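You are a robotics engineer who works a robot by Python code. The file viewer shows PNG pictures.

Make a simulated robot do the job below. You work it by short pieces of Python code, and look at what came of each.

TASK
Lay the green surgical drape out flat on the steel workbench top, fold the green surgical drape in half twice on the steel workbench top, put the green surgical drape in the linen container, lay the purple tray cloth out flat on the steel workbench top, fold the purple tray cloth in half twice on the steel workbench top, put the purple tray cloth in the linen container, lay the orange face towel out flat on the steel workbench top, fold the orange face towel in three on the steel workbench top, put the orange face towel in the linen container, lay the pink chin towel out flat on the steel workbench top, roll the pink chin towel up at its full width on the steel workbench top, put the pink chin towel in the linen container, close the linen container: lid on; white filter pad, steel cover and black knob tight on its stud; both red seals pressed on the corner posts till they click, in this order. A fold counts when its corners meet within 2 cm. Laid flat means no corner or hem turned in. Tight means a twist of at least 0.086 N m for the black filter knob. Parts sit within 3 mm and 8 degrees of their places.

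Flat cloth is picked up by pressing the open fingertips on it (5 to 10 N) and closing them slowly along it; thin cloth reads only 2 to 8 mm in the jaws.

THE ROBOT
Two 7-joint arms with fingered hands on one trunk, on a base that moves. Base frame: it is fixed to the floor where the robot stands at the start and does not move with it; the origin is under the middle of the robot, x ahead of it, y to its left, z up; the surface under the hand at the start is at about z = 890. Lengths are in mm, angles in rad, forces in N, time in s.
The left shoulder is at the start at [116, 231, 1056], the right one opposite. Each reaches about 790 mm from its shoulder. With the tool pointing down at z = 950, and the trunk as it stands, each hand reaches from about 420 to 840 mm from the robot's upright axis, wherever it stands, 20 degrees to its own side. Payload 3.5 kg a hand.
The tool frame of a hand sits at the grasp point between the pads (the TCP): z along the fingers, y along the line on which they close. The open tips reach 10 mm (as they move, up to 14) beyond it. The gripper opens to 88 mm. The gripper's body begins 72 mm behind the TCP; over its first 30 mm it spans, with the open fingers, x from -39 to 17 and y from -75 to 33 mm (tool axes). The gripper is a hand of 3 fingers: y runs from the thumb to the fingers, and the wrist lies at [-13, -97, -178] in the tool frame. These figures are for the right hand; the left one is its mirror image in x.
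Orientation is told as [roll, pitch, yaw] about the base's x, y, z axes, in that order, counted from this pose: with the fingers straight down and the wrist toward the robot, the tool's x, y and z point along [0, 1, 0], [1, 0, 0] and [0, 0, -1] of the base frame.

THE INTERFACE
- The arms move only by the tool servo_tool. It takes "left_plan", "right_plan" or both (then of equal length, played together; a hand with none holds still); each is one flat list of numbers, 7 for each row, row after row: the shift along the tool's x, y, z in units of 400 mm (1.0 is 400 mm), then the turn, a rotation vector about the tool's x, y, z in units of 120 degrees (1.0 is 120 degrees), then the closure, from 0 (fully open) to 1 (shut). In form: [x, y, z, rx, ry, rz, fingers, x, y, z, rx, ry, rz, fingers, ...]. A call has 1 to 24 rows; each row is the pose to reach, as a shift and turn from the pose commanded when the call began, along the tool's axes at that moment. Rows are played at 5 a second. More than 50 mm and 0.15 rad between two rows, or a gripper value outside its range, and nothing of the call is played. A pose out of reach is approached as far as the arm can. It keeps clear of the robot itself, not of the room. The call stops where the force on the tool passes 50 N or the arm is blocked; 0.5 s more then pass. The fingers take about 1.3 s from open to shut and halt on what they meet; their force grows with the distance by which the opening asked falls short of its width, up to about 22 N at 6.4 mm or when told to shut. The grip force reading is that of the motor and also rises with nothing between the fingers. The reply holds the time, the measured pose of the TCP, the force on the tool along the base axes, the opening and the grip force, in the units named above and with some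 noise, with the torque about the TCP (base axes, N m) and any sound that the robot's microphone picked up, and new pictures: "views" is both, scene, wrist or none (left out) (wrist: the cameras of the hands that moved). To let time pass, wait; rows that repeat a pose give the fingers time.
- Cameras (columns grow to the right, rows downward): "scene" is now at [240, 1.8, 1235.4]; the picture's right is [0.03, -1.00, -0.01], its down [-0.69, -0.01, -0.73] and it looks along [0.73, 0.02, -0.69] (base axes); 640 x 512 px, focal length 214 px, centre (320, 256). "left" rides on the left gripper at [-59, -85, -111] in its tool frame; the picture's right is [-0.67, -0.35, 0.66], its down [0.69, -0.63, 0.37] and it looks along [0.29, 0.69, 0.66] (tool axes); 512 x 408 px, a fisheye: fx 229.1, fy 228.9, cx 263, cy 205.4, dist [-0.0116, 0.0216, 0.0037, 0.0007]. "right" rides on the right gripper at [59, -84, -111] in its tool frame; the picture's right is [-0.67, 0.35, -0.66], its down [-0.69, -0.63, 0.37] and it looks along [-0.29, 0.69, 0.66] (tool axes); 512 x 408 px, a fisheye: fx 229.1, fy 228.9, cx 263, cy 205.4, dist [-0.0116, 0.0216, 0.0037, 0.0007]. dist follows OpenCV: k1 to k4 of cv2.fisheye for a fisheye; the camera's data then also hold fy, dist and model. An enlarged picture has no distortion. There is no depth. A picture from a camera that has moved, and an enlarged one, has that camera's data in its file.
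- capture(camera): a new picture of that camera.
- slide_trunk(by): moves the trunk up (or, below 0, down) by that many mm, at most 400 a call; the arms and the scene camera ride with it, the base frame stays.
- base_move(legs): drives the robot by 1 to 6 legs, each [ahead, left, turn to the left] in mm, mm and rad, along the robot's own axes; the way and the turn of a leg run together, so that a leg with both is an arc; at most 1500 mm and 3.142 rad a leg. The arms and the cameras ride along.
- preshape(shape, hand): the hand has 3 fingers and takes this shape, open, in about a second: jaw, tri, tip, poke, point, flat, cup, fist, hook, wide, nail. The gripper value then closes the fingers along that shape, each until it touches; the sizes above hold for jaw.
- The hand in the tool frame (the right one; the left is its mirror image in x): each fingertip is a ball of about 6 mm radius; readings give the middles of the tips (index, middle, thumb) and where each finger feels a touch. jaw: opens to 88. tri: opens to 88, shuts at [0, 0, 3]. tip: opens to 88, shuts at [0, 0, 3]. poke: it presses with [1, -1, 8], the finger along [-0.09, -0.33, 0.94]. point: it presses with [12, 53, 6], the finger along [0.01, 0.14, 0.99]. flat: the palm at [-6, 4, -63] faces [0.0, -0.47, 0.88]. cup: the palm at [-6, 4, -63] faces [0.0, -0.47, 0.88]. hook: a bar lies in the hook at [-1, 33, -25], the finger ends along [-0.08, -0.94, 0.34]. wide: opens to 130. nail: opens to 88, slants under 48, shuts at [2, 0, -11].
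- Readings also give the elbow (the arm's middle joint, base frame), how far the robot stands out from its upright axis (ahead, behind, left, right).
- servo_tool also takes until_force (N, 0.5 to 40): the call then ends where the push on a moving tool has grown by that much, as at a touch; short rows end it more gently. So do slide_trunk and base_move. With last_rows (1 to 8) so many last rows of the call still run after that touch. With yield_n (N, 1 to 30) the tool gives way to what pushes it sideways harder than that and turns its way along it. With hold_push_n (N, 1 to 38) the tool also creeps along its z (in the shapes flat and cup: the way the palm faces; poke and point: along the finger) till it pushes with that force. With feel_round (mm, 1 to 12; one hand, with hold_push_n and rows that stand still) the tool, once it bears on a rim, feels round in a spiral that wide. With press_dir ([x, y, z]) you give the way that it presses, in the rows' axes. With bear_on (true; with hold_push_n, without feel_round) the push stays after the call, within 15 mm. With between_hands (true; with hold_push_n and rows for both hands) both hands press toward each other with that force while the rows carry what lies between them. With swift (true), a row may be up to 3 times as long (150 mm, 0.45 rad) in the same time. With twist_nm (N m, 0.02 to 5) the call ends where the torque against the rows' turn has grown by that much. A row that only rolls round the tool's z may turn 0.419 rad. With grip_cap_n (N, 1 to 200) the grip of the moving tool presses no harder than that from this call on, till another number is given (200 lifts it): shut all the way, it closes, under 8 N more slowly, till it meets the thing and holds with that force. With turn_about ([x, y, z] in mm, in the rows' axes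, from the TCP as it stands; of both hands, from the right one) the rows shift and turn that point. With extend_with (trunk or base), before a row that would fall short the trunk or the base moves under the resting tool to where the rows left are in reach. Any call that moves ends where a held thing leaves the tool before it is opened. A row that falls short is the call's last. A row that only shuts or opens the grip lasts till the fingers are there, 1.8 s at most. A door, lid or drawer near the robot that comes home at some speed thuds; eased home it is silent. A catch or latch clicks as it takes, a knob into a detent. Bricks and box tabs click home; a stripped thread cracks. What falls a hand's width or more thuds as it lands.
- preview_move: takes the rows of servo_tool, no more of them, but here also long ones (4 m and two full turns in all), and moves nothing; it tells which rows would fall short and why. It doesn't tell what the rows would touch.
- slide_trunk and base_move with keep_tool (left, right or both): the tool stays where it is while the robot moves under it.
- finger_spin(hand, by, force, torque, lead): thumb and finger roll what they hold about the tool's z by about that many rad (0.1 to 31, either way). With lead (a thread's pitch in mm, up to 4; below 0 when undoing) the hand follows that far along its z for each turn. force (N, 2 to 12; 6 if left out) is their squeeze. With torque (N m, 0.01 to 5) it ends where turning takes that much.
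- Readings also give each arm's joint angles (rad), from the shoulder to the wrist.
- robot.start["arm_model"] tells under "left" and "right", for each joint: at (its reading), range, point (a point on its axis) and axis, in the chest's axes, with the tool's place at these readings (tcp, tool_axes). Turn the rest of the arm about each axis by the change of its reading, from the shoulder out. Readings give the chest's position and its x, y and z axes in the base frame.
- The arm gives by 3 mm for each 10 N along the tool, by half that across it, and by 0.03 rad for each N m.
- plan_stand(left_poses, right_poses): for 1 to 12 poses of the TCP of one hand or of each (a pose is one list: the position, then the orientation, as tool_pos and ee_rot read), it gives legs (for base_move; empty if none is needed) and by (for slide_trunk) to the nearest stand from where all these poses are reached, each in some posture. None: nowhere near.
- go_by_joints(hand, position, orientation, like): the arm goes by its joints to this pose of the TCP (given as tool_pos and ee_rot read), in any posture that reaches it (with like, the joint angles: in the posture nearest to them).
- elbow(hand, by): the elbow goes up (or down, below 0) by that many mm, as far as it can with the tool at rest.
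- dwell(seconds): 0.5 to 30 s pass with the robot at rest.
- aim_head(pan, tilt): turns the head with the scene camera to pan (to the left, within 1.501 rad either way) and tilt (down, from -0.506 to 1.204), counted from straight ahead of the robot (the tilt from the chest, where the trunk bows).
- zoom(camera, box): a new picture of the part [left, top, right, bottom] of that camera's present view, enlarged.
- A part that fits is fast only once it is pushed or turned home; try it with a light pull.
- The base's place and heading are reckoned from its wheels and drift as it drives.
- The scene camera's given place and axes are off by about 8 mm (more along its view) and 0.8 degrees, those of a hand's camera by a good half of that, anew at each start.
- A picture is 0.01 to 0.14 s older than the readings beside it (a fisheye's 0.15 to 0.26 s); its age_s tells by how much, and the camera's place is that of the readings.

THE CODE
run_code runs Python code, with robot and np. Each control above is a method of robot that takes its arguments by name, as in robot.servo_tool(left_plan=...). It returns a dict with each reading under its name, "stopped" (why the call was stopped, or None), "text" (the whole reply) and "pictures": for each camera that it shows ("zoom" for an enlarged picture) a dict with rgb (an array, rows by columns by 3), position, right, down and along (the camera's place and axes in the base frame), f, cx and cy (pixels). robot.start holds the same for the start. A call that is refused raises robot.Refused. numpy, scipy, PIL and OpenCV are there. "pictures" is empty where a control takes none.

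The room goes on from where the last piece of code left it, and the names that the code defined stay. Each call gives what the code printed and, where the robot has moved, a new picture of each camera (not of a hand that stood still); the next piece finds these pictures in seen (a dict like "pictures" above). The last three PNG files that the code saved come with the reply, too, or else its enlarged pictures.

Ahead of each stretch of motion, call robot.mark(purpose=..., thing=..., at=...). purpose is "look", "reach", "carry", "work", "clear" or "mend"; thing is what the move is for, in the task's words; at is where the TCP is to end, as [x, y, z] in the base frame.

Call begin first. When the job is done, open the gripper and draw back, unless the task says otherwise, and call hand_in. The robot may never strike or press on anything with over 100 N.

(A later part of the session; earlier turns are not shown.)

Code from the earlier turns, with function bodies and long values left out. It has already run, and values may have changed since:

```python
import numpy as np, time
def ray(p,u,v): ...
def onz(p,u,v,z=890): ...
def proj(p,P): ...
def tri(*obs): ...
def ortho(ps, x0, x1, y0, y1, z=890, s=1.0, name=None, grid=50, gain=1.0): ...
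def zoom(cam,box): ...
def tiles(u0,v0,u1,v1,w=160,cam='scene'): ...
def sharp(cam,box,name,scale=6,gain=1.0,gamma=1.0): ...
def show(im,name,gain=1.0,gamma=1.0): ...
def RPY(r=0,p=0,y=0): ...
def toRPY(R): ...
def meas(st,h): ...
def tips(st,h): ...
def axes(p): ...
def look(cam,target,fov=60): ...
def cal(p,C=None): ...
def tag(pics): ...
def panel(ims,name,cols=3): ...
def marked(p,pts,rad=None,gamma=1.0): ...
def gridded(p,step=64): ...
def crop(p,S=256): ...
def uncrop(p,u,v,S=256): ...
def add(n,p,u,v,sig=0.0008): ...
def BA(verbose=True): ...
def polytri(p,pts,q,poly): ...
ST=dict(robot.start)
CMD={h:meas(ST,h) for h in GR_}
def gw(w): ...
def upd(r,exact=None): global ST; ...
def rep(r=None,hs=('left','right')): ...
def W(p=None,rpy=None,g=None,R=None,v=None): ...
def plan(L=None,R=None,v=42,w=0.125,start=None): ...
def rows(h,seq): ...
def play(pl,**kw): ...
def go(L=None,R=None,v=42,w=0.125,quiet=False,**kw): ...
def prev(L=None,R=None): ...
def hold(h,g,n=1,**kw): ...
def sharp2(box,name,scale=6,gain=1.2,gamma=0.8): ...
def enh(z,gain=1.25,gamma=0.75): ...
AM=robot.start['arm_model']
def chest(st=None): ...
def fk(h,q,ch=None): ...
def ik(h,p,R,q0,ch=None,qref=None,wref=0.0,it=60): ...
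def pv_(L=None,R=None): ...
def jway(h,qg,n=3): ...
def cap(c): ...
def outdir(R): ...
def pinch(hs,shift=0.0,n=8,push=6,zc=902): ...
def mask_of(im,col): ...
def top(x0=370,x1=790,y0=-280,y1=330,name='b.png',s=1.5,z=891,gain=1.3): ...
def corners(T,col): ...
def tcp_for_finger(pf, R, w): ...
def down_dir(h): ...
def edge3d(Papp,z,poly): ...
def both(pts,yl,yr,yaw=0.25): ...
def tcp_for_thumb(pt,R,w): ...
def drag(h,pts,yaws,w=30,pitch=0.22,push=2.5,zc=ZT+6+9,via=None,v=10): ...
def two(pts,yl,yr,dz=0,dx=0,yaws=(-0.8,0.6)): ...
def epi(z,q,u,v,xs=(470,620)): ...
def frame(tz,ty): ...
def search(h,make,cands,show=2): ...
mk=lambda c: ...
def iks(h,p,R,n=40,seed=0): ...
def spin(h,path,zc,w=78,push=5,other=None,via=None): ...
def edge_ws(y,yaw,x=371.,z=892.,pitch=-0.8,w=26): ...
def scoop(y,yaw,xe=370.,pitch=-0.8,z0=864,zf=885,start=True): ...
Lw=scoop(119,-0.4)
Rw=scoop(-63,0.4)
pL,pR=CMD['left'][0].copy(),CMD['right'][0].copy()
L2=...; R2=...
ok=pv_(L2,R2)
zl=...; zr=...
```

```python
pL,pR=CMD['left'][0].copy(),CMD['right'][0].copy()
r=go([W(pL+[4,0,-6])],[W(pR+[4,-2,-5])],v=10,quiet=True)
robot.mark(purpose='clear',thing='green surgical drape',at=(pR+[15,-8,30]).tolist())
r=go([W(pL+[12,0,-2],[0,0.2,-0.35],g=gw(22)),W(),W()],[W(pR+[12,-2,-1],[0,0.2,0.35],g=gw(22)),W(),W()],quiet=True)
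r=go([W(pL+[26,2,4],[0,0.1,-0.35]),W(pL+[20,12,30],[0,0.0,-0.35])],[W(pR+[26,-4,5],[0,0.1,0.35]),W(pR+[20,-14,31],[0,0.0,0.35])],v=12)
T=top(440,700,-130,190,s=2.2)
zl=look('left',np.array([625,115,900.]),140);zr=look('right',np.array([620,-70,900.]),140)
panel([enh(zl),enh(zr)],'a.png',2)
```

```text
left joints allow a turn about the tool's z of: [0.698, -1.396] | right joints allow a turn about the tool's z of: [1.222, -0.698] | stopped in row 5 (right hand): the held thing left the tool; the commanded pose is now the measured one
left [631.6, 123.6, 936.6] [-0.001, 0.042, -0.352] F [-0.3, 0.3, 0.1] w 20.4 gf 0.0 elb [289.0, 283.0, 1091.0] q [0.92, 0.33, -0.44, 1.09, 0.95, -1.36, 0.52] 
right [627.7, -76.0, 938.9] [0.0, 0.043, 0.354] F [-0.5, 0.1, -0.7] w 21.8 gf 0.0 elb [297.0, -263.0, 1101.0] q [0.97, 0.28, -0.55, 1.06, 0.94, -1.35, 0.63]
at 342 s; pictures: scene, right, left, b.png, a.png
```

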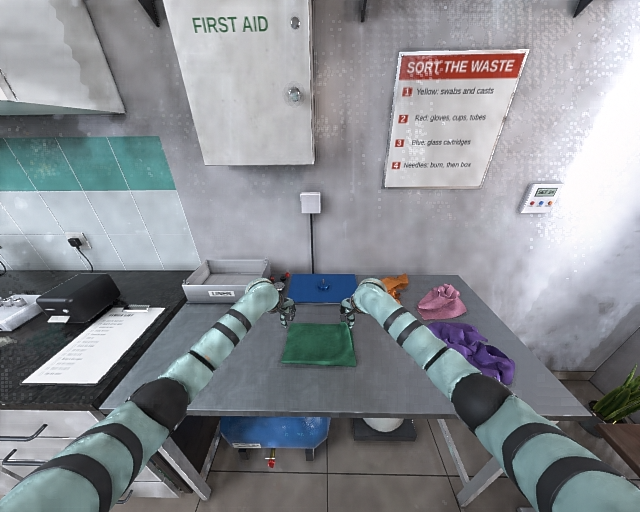

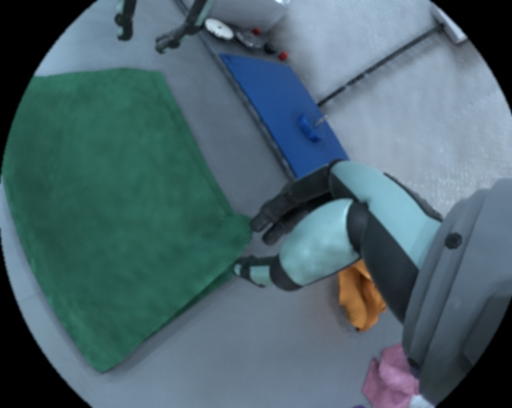

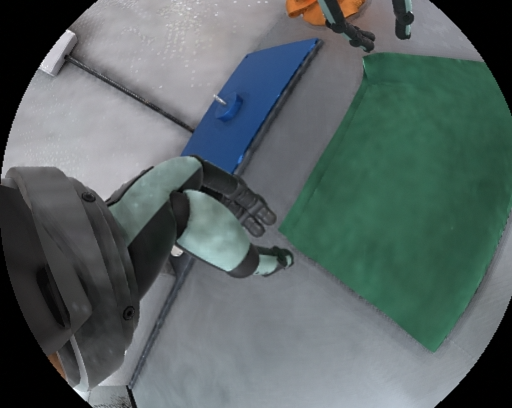

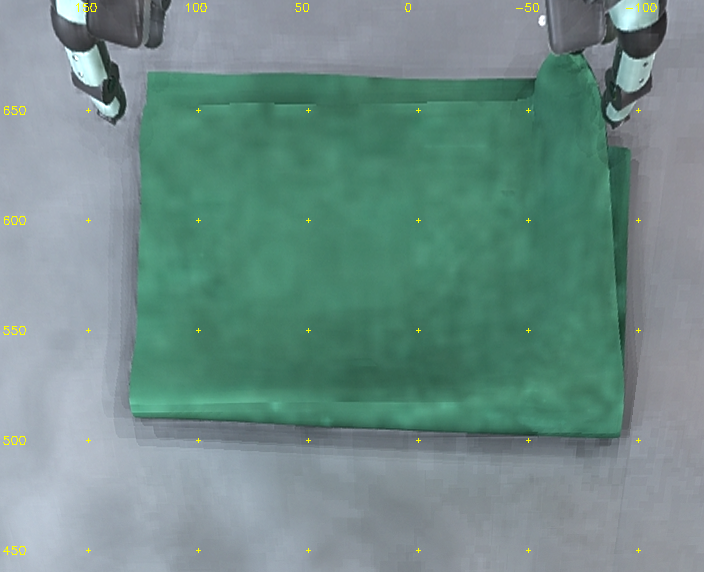

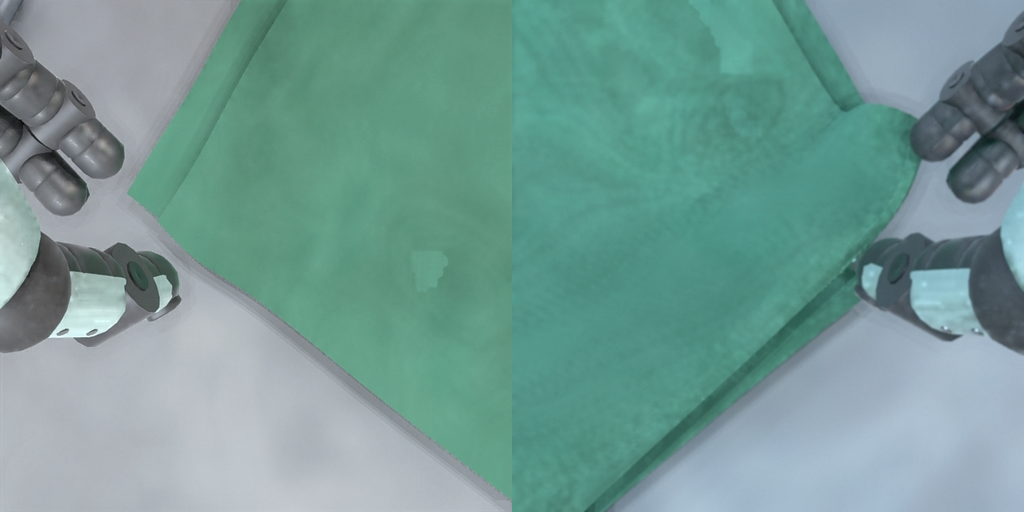

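```python
cands=[('right',-1.0,2.35),('right',-1.3,2.05),('left',1.0,-2.23),('left',1.3,-1.93),('left',0.7,-2.53),('right',-0.7,2.65)]
for h,a0,a1 in cands:
    path=[(572,14,a0),(555,15,a0+(a1-a0)*0.33),(540,18,a0+(a1-a0)*0.66),(525,20,a1),(470,22,a1)]
    ws=[W([x,y,908],[0,-0.012,a]) for x,y,a in path]
    ap=[W([575,14+(40 if h=='left' else -40),960],[0,0,(a0+(0.35 if h=='right' else -0.35))/2]),W([572,14,930],[0,0,a0])]
    print(h,a0,a1,pv_(**{'L' if h=='left' else 'R':ap+ws}))
```

```text
right -1.0 2.35 (False, 41, 'right hand would fall short: row 7, 8, 9, 10, 22, 23, 24 (row 7: the arm would meet the other arm; short by 12.0 mm and 0.14 rad; another posture of the arm reaches the last pose; with extend_with the robot looks for a place from ')
right -1.3 2.05 (False, 43, 'right hand would fall short: row 7, 8, 9, 10, 11, 12 (row 7: the arm would meet the other arm; short by 12.0 mm and 0.175 rad; another posture of the arm reaches the last pose; with extend_with the robot looks for a place from whi')
left 1.0 -2.23 (False, 40, 'left hand would fall short: row 6, 7, 8, 9, 10, 11, 23 (row 6: the arm would meet the other arm; short by 9.0 mm and 0.105 rad; another posture of the arm reaches the last pose; with extend_with the robot looks for a place from wh')
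left 1.3 -1.93 (False, 42, 'left hand would fall short: row 6, 7, 8, 9, 10, 11, 12 (row 6: the arm would meet the other arm; short by 7.0 mm and 0.105 rad; another posture of the arm reaches the last pose; with extend_with the robot looks for a place from wh')
left 0.7 -2.53 (False, 38, 'left hand would fall short: row 6, 7, 8, 21, 22, 23, 24 (row 6: the arm would meet the other arm; short by 10.0 mm and 0.105 rad; another posture of the arm reaches the last pose; with extend_with the robot looks for a place from ')
right -0.7 2.65 (False, 39, 'right hand would fall short: row 20, 21, 22, 23, 24 (row 20: the arm is stretched; short by 0.0 mm and 0.105 rad; another posture of the arm reaches the last pose; with extend_with the robot looks for a place from which the rows a')
at 342 s; pictures: scene
```

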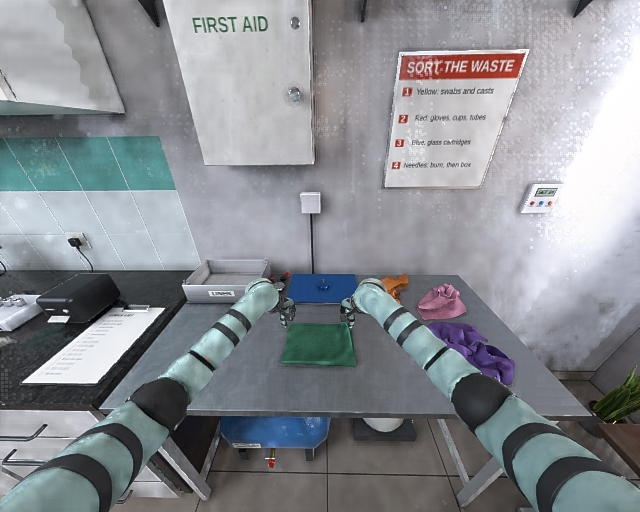

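```python
T=top(370,790,-280,330,name='b.png',s=1.5)
corners(T,'green')
q=sharp2([150,120,500,400],'a.png',scale=3)
rep()
```

```text
{'NL': [510.0, 128.0], 'NR': [501.0, -92.0], 'FL': [666.0, 122.0], 'FR': [674.0, -75.0]} area 35279
left [631.6, 123.6, 936.6] [-0.001, 0.042, -0.352] F [-0.3, 0.3, 0.1] w 20.4 gf 0.0 elb [289.0, 283.0, 1091.0] q [0.92, 0.33, -0.44, 1.09, 0.95, -1.36, 0.52] 
right [627.7, -76.0, 938.9] [0.0, 0.043, 0.354] F [-0.5, 0.1, -0.7] w 21.8 gf 0.0 elb [297.0, -263.0, 1101.0] q [0.97, 0.28, -0.55, 1.06, 0.94, -1.35, 0.63]
at 342 s; pictures: b.png, a.png
```

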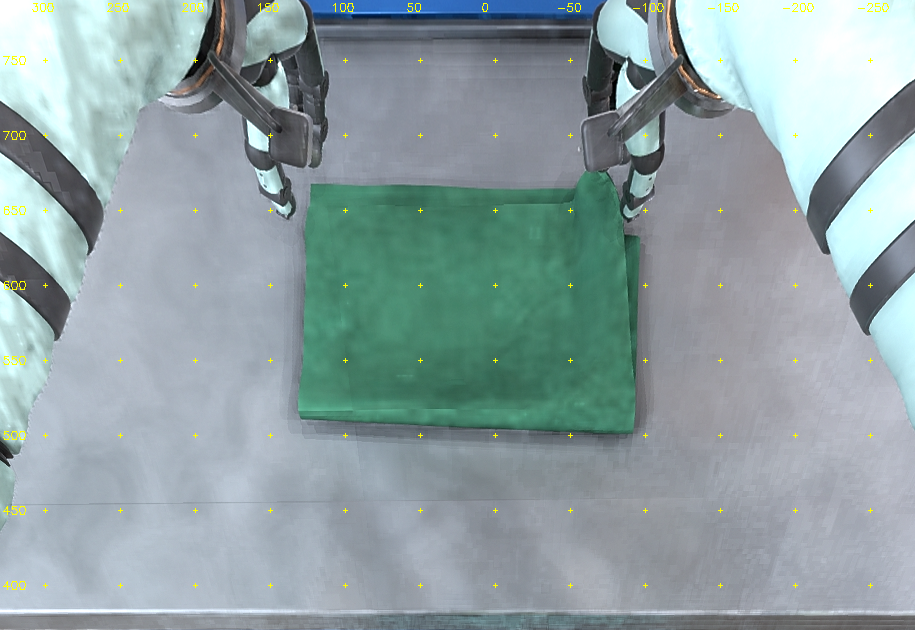

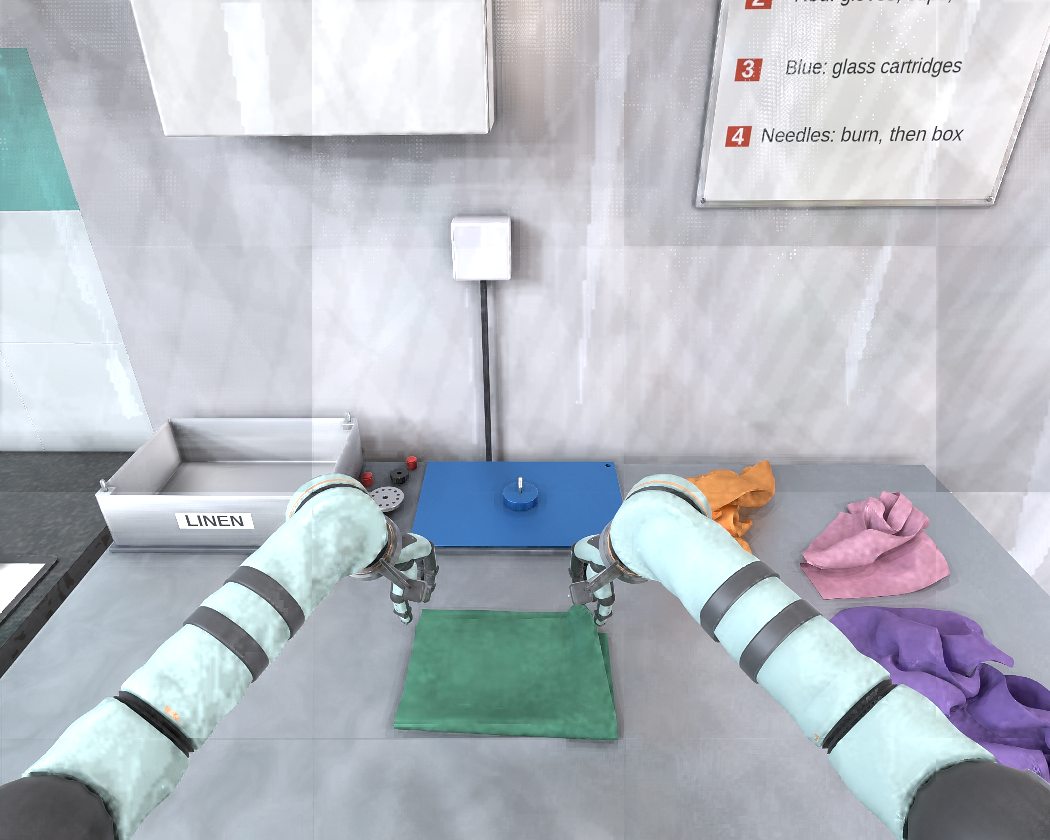

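```python
def spin_prev(h,path,zc,w=78,other=None,via=None):
    key,ok_='L' if h=='left' else 'R','R' if h=='left' else 'L'
    ws=[W([x,y,zc],[0,-0.012,a]) for x,y,a in path]
    ap=(via or [])+[W(ws[0]['p']+[0,0,22],R=ws[0]['R'],g=gw(w)),W(ws[0]['p'],v=14)]
    return pv_(**{key:ap+ws[1:],ok_:other})
for h,a0,a1 in [('right',-1.3,2.0),('right',-1.0,2.3),('right',-1.6,1.7),('left',1.3,-2.0),('left',1.0,-2.3),('left',1.6,-1.7)]:
    s=1 if h=='right' else -1
    other=[W([520,s*340,1010],[0,0,-s*0.4],g=gw(30))]
    path=[(572+(500-572)*t,14,a0+(a1-a0)*t) for t in np.linspace(0,1,5)]
    print(h,a0,a1,spin_prev(h,path,908,other=other,via=[W([600,-s*40,965],[0,0,(a0+(-s*-0.35))/2])]))
```

```text
right -1.3 2.0 (False, 49, 'right hand would fall short: row 8, 9, 10 (row 8: the arm is stretched; short by 17.0 mm and 0.209 rad; another posture of the arm reaches the last pose; with extend_with the robot looks for a place from which the rows are in reac')
right -1.0 2.3 (False, 52, 'right hand would fall short: row 8 (row 8: the arm is stretched; short by 5.0 mm and 0.017 rad; another posture of the arm reaches the last pose; with extend_with the robot looks for a place from which the rows are in reach)')
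right -1.6 1.7 (False, 45, 'right hand would fall short: row 8, 9, 10, 11, 12 (row 8: the arm is stretched; short by 16.0 mm and 0.175 rad; another posture of the arm reaches the last pose; with extend_with the robot looks for a place from which the rows are')
left 1.3 -2.0 (False, 55, 'left hand would fall short: row 9, 10 (row 9: the arm is stretched; short by 26.0 mm and 0.105 rad; another posture of the arm reaches the last pose; with extend_with the robot looks for a place from which the rows are in reach)')
left 1.0 -2.3 (True, 54, 'every row is in reach')
left 1.6 -1.7 (False, 51, 'left hand would fall short: row 8, 9, 10, 11 (row 8: the arm is stretched; short by 7.0 mm and 0.105 rad; another posture of the arm reaches the last pose; with extend_with the robot looks for a place from which the rows are in re')
at 342 s; pictures: scene
```

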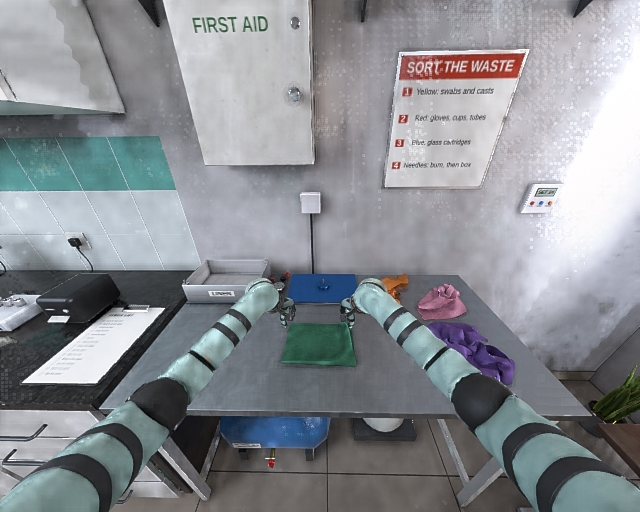

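```python
robot.mark(purpose='mend',thing='green surgical drape',at=[490,14,905])
other=[W([540,-200,985],[0,0,0.4],g=gw(30)),W([480,-300,1010],[0,-0.2,0.5])]
a0,a1=1.0,-2.3
path=[(572+(490-572)*t,14,a0+(a1-a0)*t) for t in np.linspace(0,1,5)]
via=[W([600,50,965],[0,0,0.3])]
print(spin_prev('left',path,908,other=other,via=via))
ws=[W([x,y,908],[0,-0.012,a]) for x,y,a in path]
ap=via+[W(ws[0]['p']+[0,0,22],R=ws[0]['R'],g=gw(78)),W(ws[0]['p'],v=14)]
ok=spin_prev('left',path,908,other=other,via=via)
if ok[0]:
    go(L=ap,R=other,quiet=True)
    pl=plan(L=ws[1:],v=16,w=0.085);pl['left']=[(CMD['left'][0],CMD['left'][1],gw(78))]*4+pl['left']
    r=play(pl,hold_push_n=5);rep(r)
    T=top(340,700,-200,250,name='b.png',s=2)
    corners(T,'green')
```

```text
(True, 40, 'every row is in reach')
left joints allow a turn about the tool's z of: [0.175, -3.491]
left [492.9, 14.1, 902.0] [0.005, -0.015, -2.306] F [0.2, 0.2, 4.4] w 80.6 gf 5.4 elb [321.0, 216.0, 1142.0] q [1.18, 0.21, -0.96, 0.66, 2.29, -1.84, -1.2] 
right [479.0, -299.3, 1010.2] [0.0, -0.197, 0.499] F [0.4, 0.2, 0.2] w 29.6 gf 0.0 elb [116.0, -466.0, 1070.0] q [0.26, 0.88, -0.05, 1.96, 1.4, -1.33, 0.32] 
{'NL': [411.0, 100.0], 'NR': [392.0, -93.0], 'FL': [567.0, 116.0], 'FR': [567.0, -103.0]} area 31490
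at 355 s; pictures: scene, right, left, b.png
```

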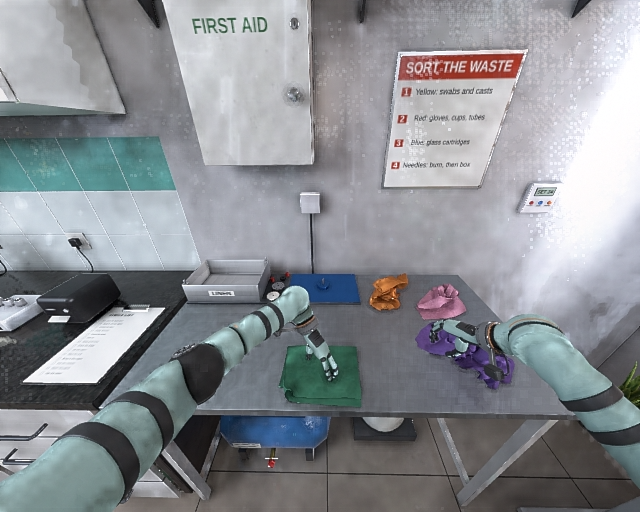

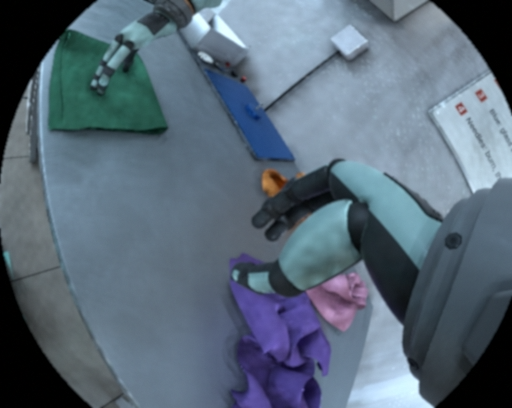

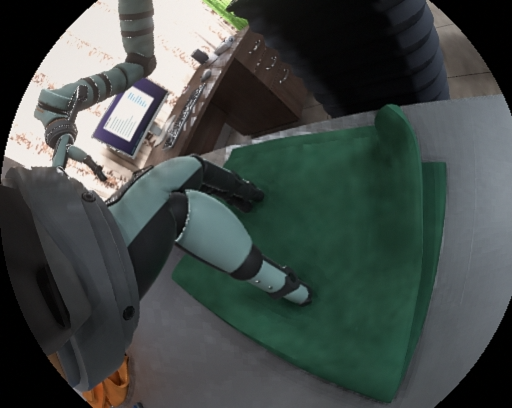

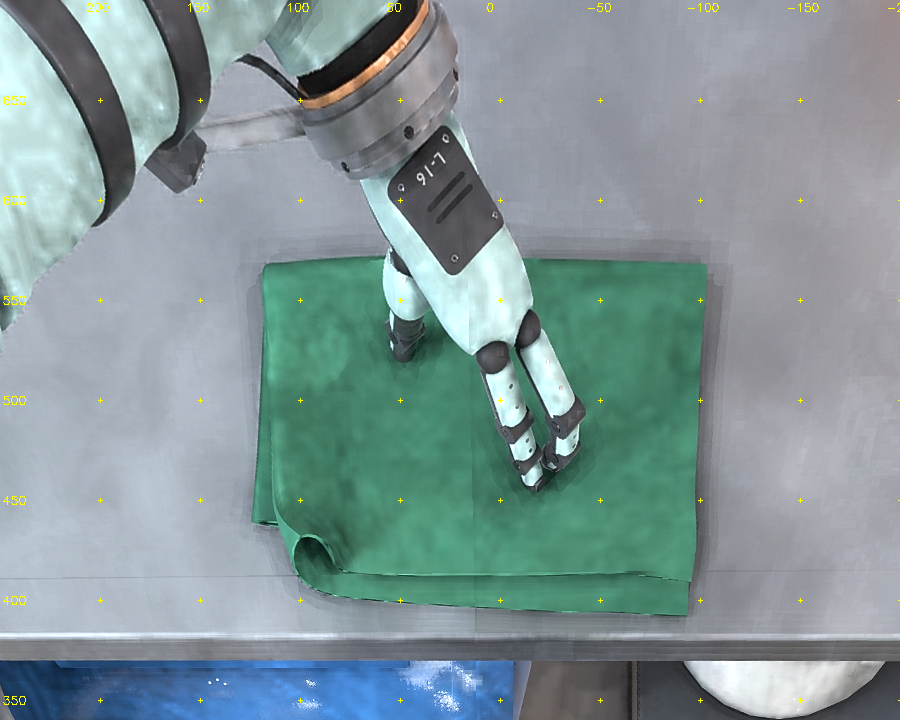

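```python
robot.mark(purpose='mend',thing='green surgical drape',at=[452,14,902])
p0=CMD['left'][0].copy()
pl=plan(L=[W([p0[0]-39,p0[1],p0[2]],[0,-0.012,-2.26])],v=12,w=0.085)
r=play(pl,hold_push_n=5);rep(r,['left'])
T=top(320,620,-160,200,name='b.png',s=2.5)
corners(T,'green')
```

```text
left joints allow a turn about the tool's z of: [1.047, -3.142]
left [452.3, 14.6, 902.4] [0.005, -0.016, -2.256] F [2.0, -0.5, 1.7] w 71.0 gf 0.8 elb [307.0, 269.0, 1119.0] q [1.06, 0.36, -0.98, 1.06, 2.22, -1.72, -1.01] 
{'NL': [368.0, 104.0], 'NR': [357.0, -91.0], 'FL': [526.0, 111.0], 'FR': [533.0, -101.0]} area 30969
at 357 s; pictures: scene, left, b.png
```

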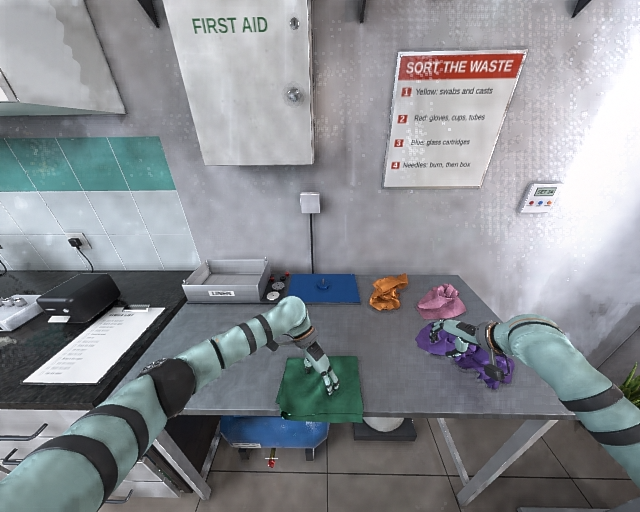

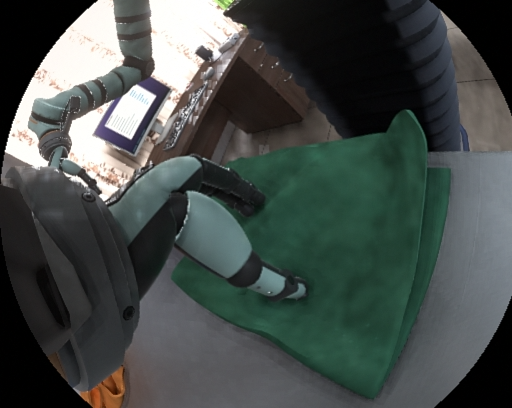

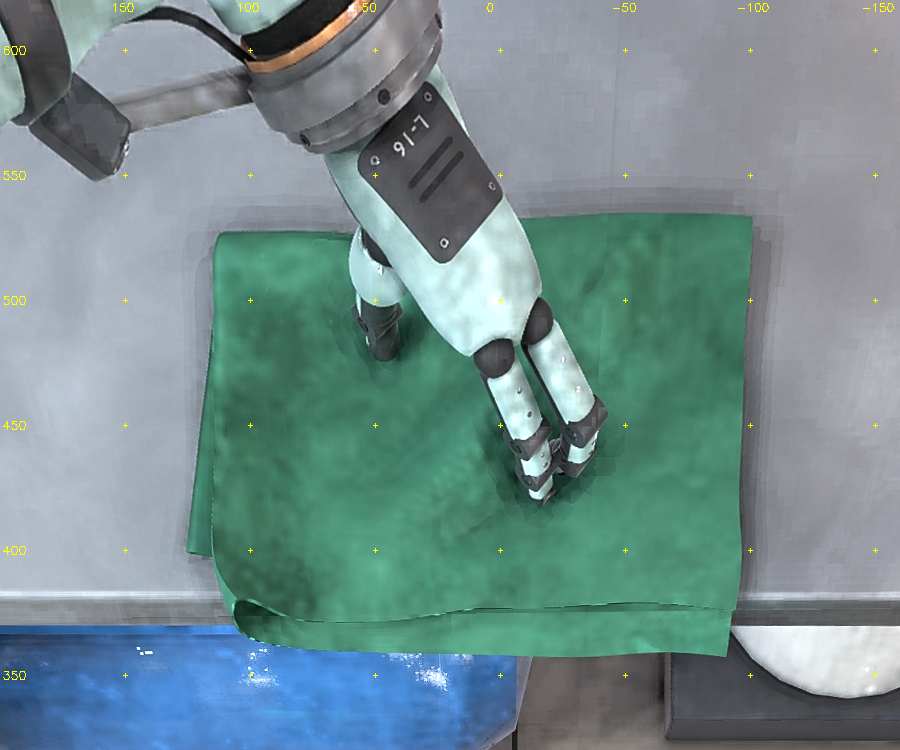

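```python
robot.mark(purpose='mend',thing='green surgical drape',at=[335,110,890])
sl=scoop(88,-0.8,xe=368);sr=scoop(-72,0.6,xe=368)
print([w['p'].round() for w in sl],[w['p'].round() for w in sr])
L=[W([450,20,935],[0,-0.05,-2.2]),W([385,85,955],[0,-0.4,-1.4],g=gw(46)),W(sl[0]['p']+[-14,14,22],R=sl[0]['R']),W(sl[0]['p']+[-5,5,2],v=20)]
R=[W([440,-260,1005],[0,-0.35,0.55]),W([370,-170,965],[0,-0.6,0.6],g=gw(46)),W(sr[0]['p']+[-14,-10,22],R=sr[0]['R']),W(sr[0]['p']+[-5,-3,2],v=20)]
ok=pv_(L+sl,R+sr);print(ok)
if ok[0]:
    go(L,R)
    zl=look('left',[375,95,890],170);zr=look('right',[375,-78,890],170)
    panel([enh(zl['rgb']) if False else marked(zl,[],gamma=0.6),marked(zr,[],gamma=0.6)],'a.png',2)
    T=top(320,620,-160,200,name='b.png',s=2.5)
```

```text
[array([361.,  95., 889.]), array([382.,  73., 887.]), array([377.,  79., 891.]), array([372.,  84., 895.])] [array([364., -75., 889.]), array([385., -61., 887.]), array([378., -65., 891.]), array([373., -69., 895.])]
(True, 22, 'every row is in reach')
left joints allow a turn about the tool's z of: [6.109, 0.0] | right joints allow a turn about the tool's z of: [0.349, -3.491]
left [356.1, 100.7, 889.7] [-0.001, -0.789, -0.803] F [0.8, -0.3, -0.7] w 46.1 gf 0.3 elb [-14.0, 394.0, 993.0] q [-0.16, 0.58, -0.5, 1.98, 1.73, -0.27, -1.22] 
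right [358.6, -78.0, 891.0] [0.0, -0.804, 0.602] F [0.0, -0.7, -0.3] w 44.9 gf 0.1 elb [-48.0, -336.0, 976.0] q [-0.26, 0.37, -0.5, 2.01, 0.82, -0.17, -0.56]
at 361 s; pictures: scene, right, left, a.png, b.png
```

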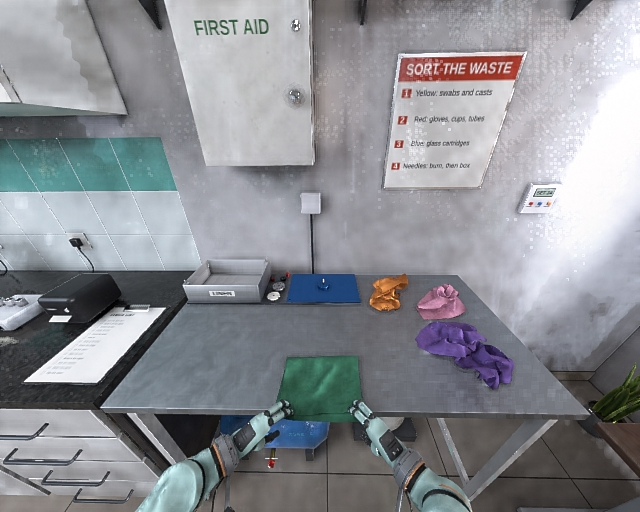

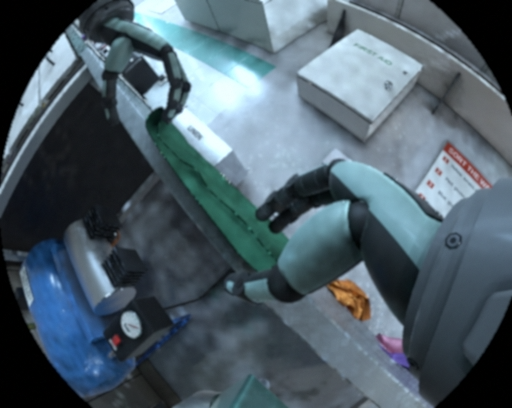

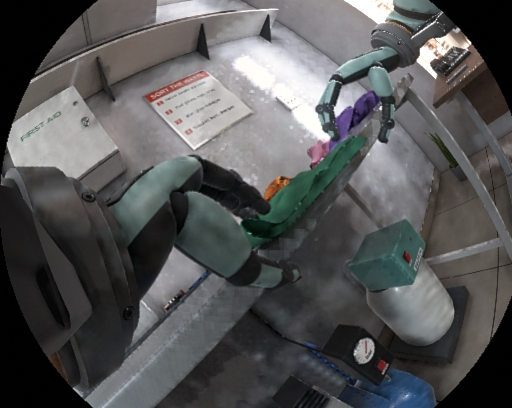

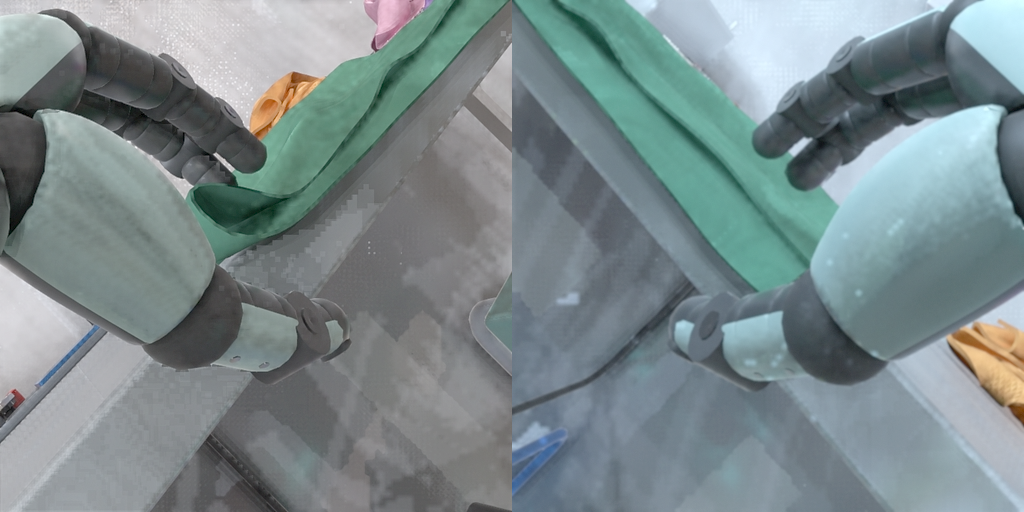

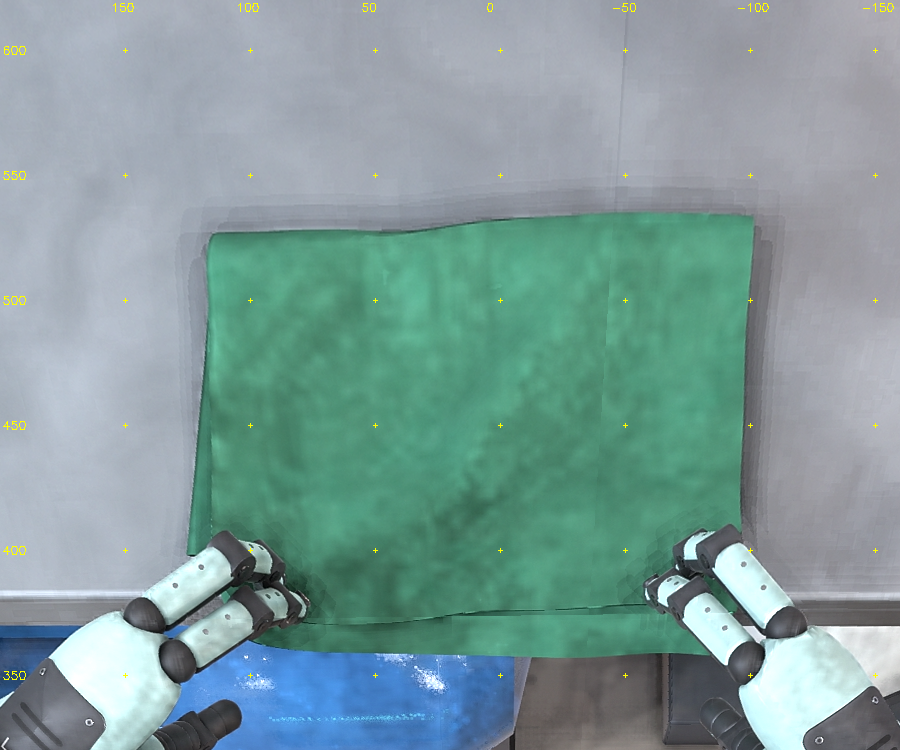

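```python
print(np.round(AM['left']['range'],2).tolist())
def scoop2(y,yaw,xt,pitch=-0.95,xe=369,zt=904):
    t=np.tan(yaw)*0.5
    def f(x,z,w,p,v=12):
        R=RPY(0,p,yaw);return W(tcp_for_thumb([x,y+(x-xe)*t,z],R,w),R=R,g=gw(w),v=v)
    return [f(xe-16,864,58,(pitch-0.8)/2),f(xe,864,58,pitch),f(xe,882,46,pitch),f(xe+2,899,38,pitch),f(xt,zt,32,pitch,8),f(xt,zt,14,pitch),f(xt,zt,0,pitch)]
for p in (-0.8,-0.95,-1.1):
    sl=scoop2(92,-0.8,382,p);sr=scoop2(-76,0.6,388,p)
    pl_,pr_=two([(420,975,-0.7),(480,1020,-0.4),(545,1030,-0.1),(590,1010,0.1),(500,985,-0.3),(420,930,-0.7),(400,912,p)],88,-72)
    print(p,pv_(sl,sr),pv_(sl+pl_,sr+pr_))
```

```text
[[-1.15, 2.97], [-0.4, 2.57], [-2.57, 2.57], [0.03, 2.51], [-2.86, 2.86], [-2.86, 2.86], [-3.0, 3.0]]
-0.8 (True, 11, 'every row is in reach') (True, 27, 'every row is in reach')
-0.95 (True, 11, 'every row is in reach') (True, 28, 'every row is in reach')
-1.1 (True, 11, 'every row is in reach') (True, 30, 'every row is in reach')
at 361 s; pictures: scene
```

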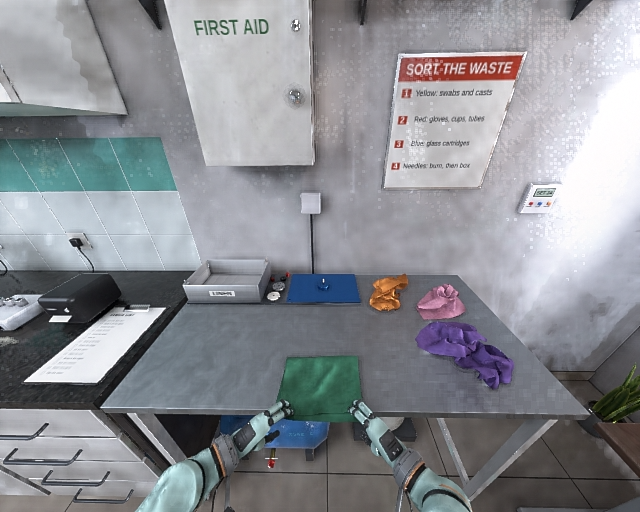

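```python
robot.mark(purpose='mend',thing='green surgical drape',at=[385,85,912])
sl=scoop2(92,-0.8,382,-1.1);sr=scoop2(-76,0.6,388,-1.1)
go(sl[:5],sr[:5])
print(tips(ST,'left').round(),tips(ST,'right').round())
def hl(h,fov=130,P=None): return look(h,CMD[h][0] if P is None else P,fov)
zl=hl('left');zr=hl('right')
ol=look('right',CMD['left'][0],90);orr=look('left',CMD['right'][0],90)
panel([marked(z,[],gamma=0.6) for z in (zl,zr,ol,orr)],'a.png',2)
T=top(320,620,-160,200,name='b.png',s=2.5)
```

```text
left joints allow a turn about the tool's z of: [6.283, -2.094] | right joints allow a turn about the tool's z of: [0.698, -3.665]
left [388.8, 79.2, 924.0] [-0.005, -1.09, -0.796] F [0.2, 0.2, 0.0] w 30.0 gf 0.0 elb [-21.0, 300.0, 963.0] q [-0.19, 0.21, -0.26, 1.82, 2.24, -0.69, -1.7] 
right [395.9, -65.0, 924.5] [-0.003, -1.107, 0.599] F [-0.2, 1.0, -0.7] w 30.6 gf 0.0 elb [24.0, -376.0, 982.0] q [-0.03, 0.52, -0.72, 1.86, 0.72, 0.4, -0.59] 
[[393.  67. 941.]
 [404.  77. 941.]
 [384.  84. 906.]] [[404. -54. 941.]
 [411. -66. 943.]
 [389. -69. 904.]]
at 364 s; pictures: scene, right, left, a.png, b.png
```

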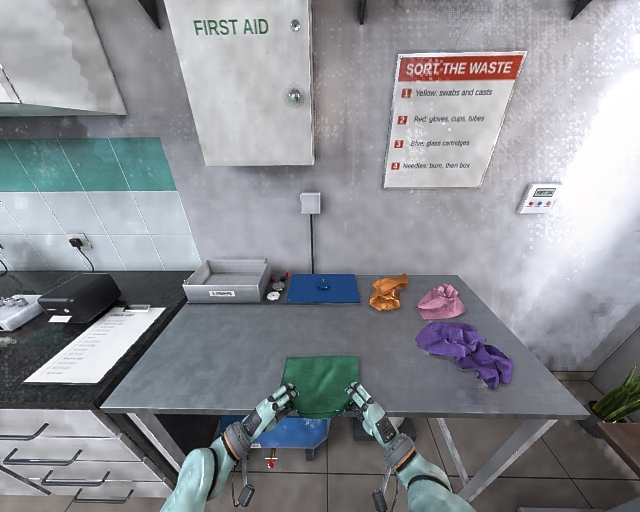

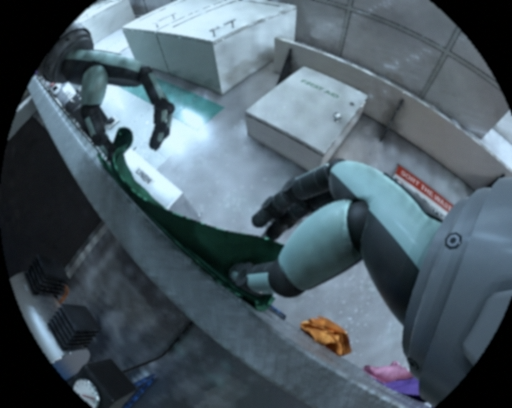

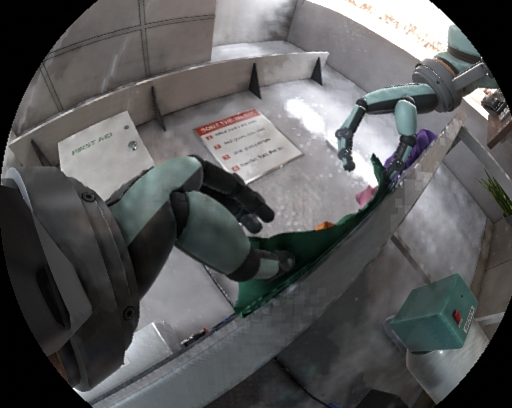

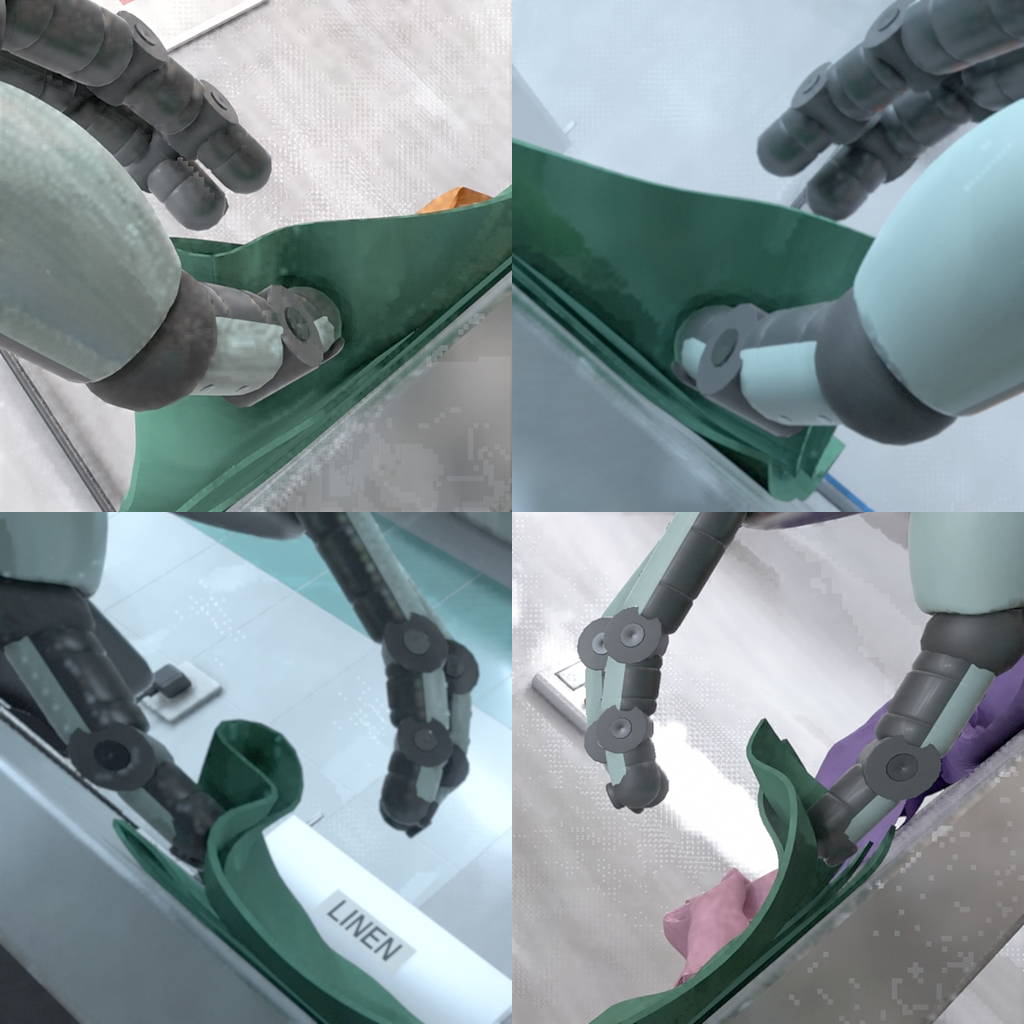

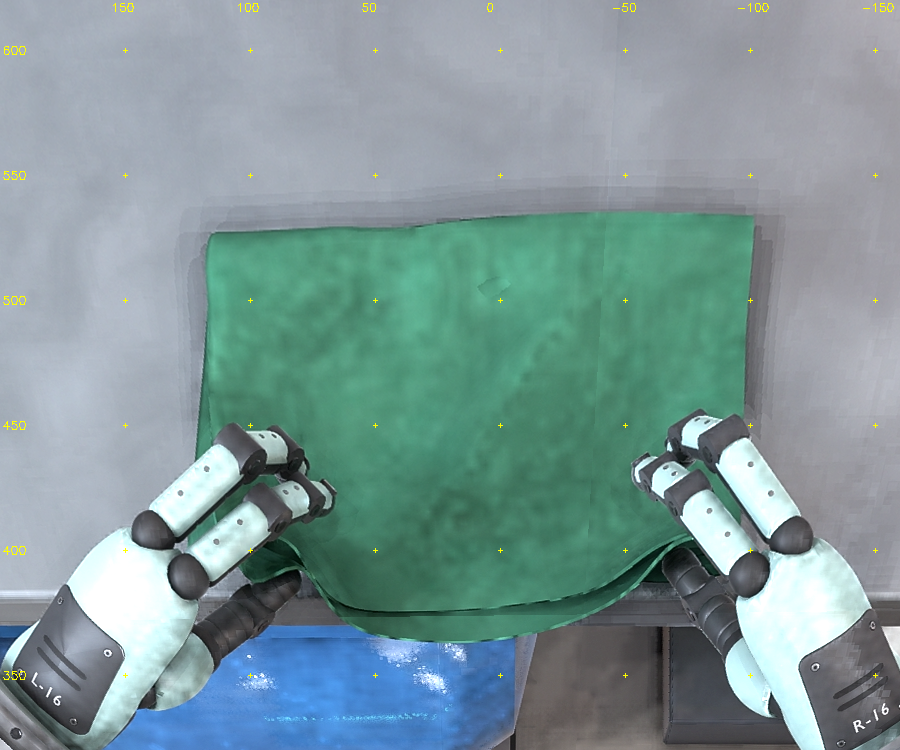

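```python
def thw(h,pt,p,yaw,w,v=10):
    R=RPY(0,p,yaw);return W(tcp_for_thumb(pt,R,w),R=R,g=gw(w),v=v)
tl=np.array([383,85,904.]);tr=np.array([388,-69.5,904.])
L=[thw('left',tl,-0.6,-0.8,32),thw('left',tl,-0.55,-0.8,16),thw('left',tl+[1,-1,1],-0.55,-0.8,3)]
R=[thw('right',tr,-0.6,0.6,32),thw('right',tr,-0.55,0.6,16),thw('right',tr+[1,1,1],-0.55,0.6,3)]
L[-1]['g']=1;R[-1]['g']=1
ok=pv_(L,R);print(ok)
if ok[0]:
    go(L,R,quiet=True);hold(['left','right'],1,2)
    zl=hl('left');zr=hl('right')
    ol=look('right',CMD['left'][0],90);orr=look('left',CMD['right'][0],90)
    panel([marked(z,[],gamma=0.6) for z in (zl,zr,ol,orr)],'a.png',2)
    T=top(320,620,-160,200,name='b.png',s=2.5)
```

```text
(True, 8, 'every row is in reach')
left joints allow a turn about the tool's z of: [5.934, -4.712] | right joints allow a turn about the tool's z of: [0.175, -6.109]
left [386.8, 79.0, 911.3] [-0.001, -0.545, -0.797] F [0.1, 0.5, 0.3] w 0.1 gf 12.8 elb [190.0, 465.0, 1126.0] q [0.69, 1.03, -1.38, 2.11, 2.44, 0.58, -1.71] 
right [394.8, -65.5, 910.9] [-0.004, -0.557, 0.604] F [0.3, -0.1, 0.5] w 0.0 gf 13.2 elb [-5.0, -278.0, 954.0] q [-0.14, 0.16, -0.37, 2.1, 0.62, -0.82, -0.12]
at 367 s; pictures: scene, right, left, a.png, b.png
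```

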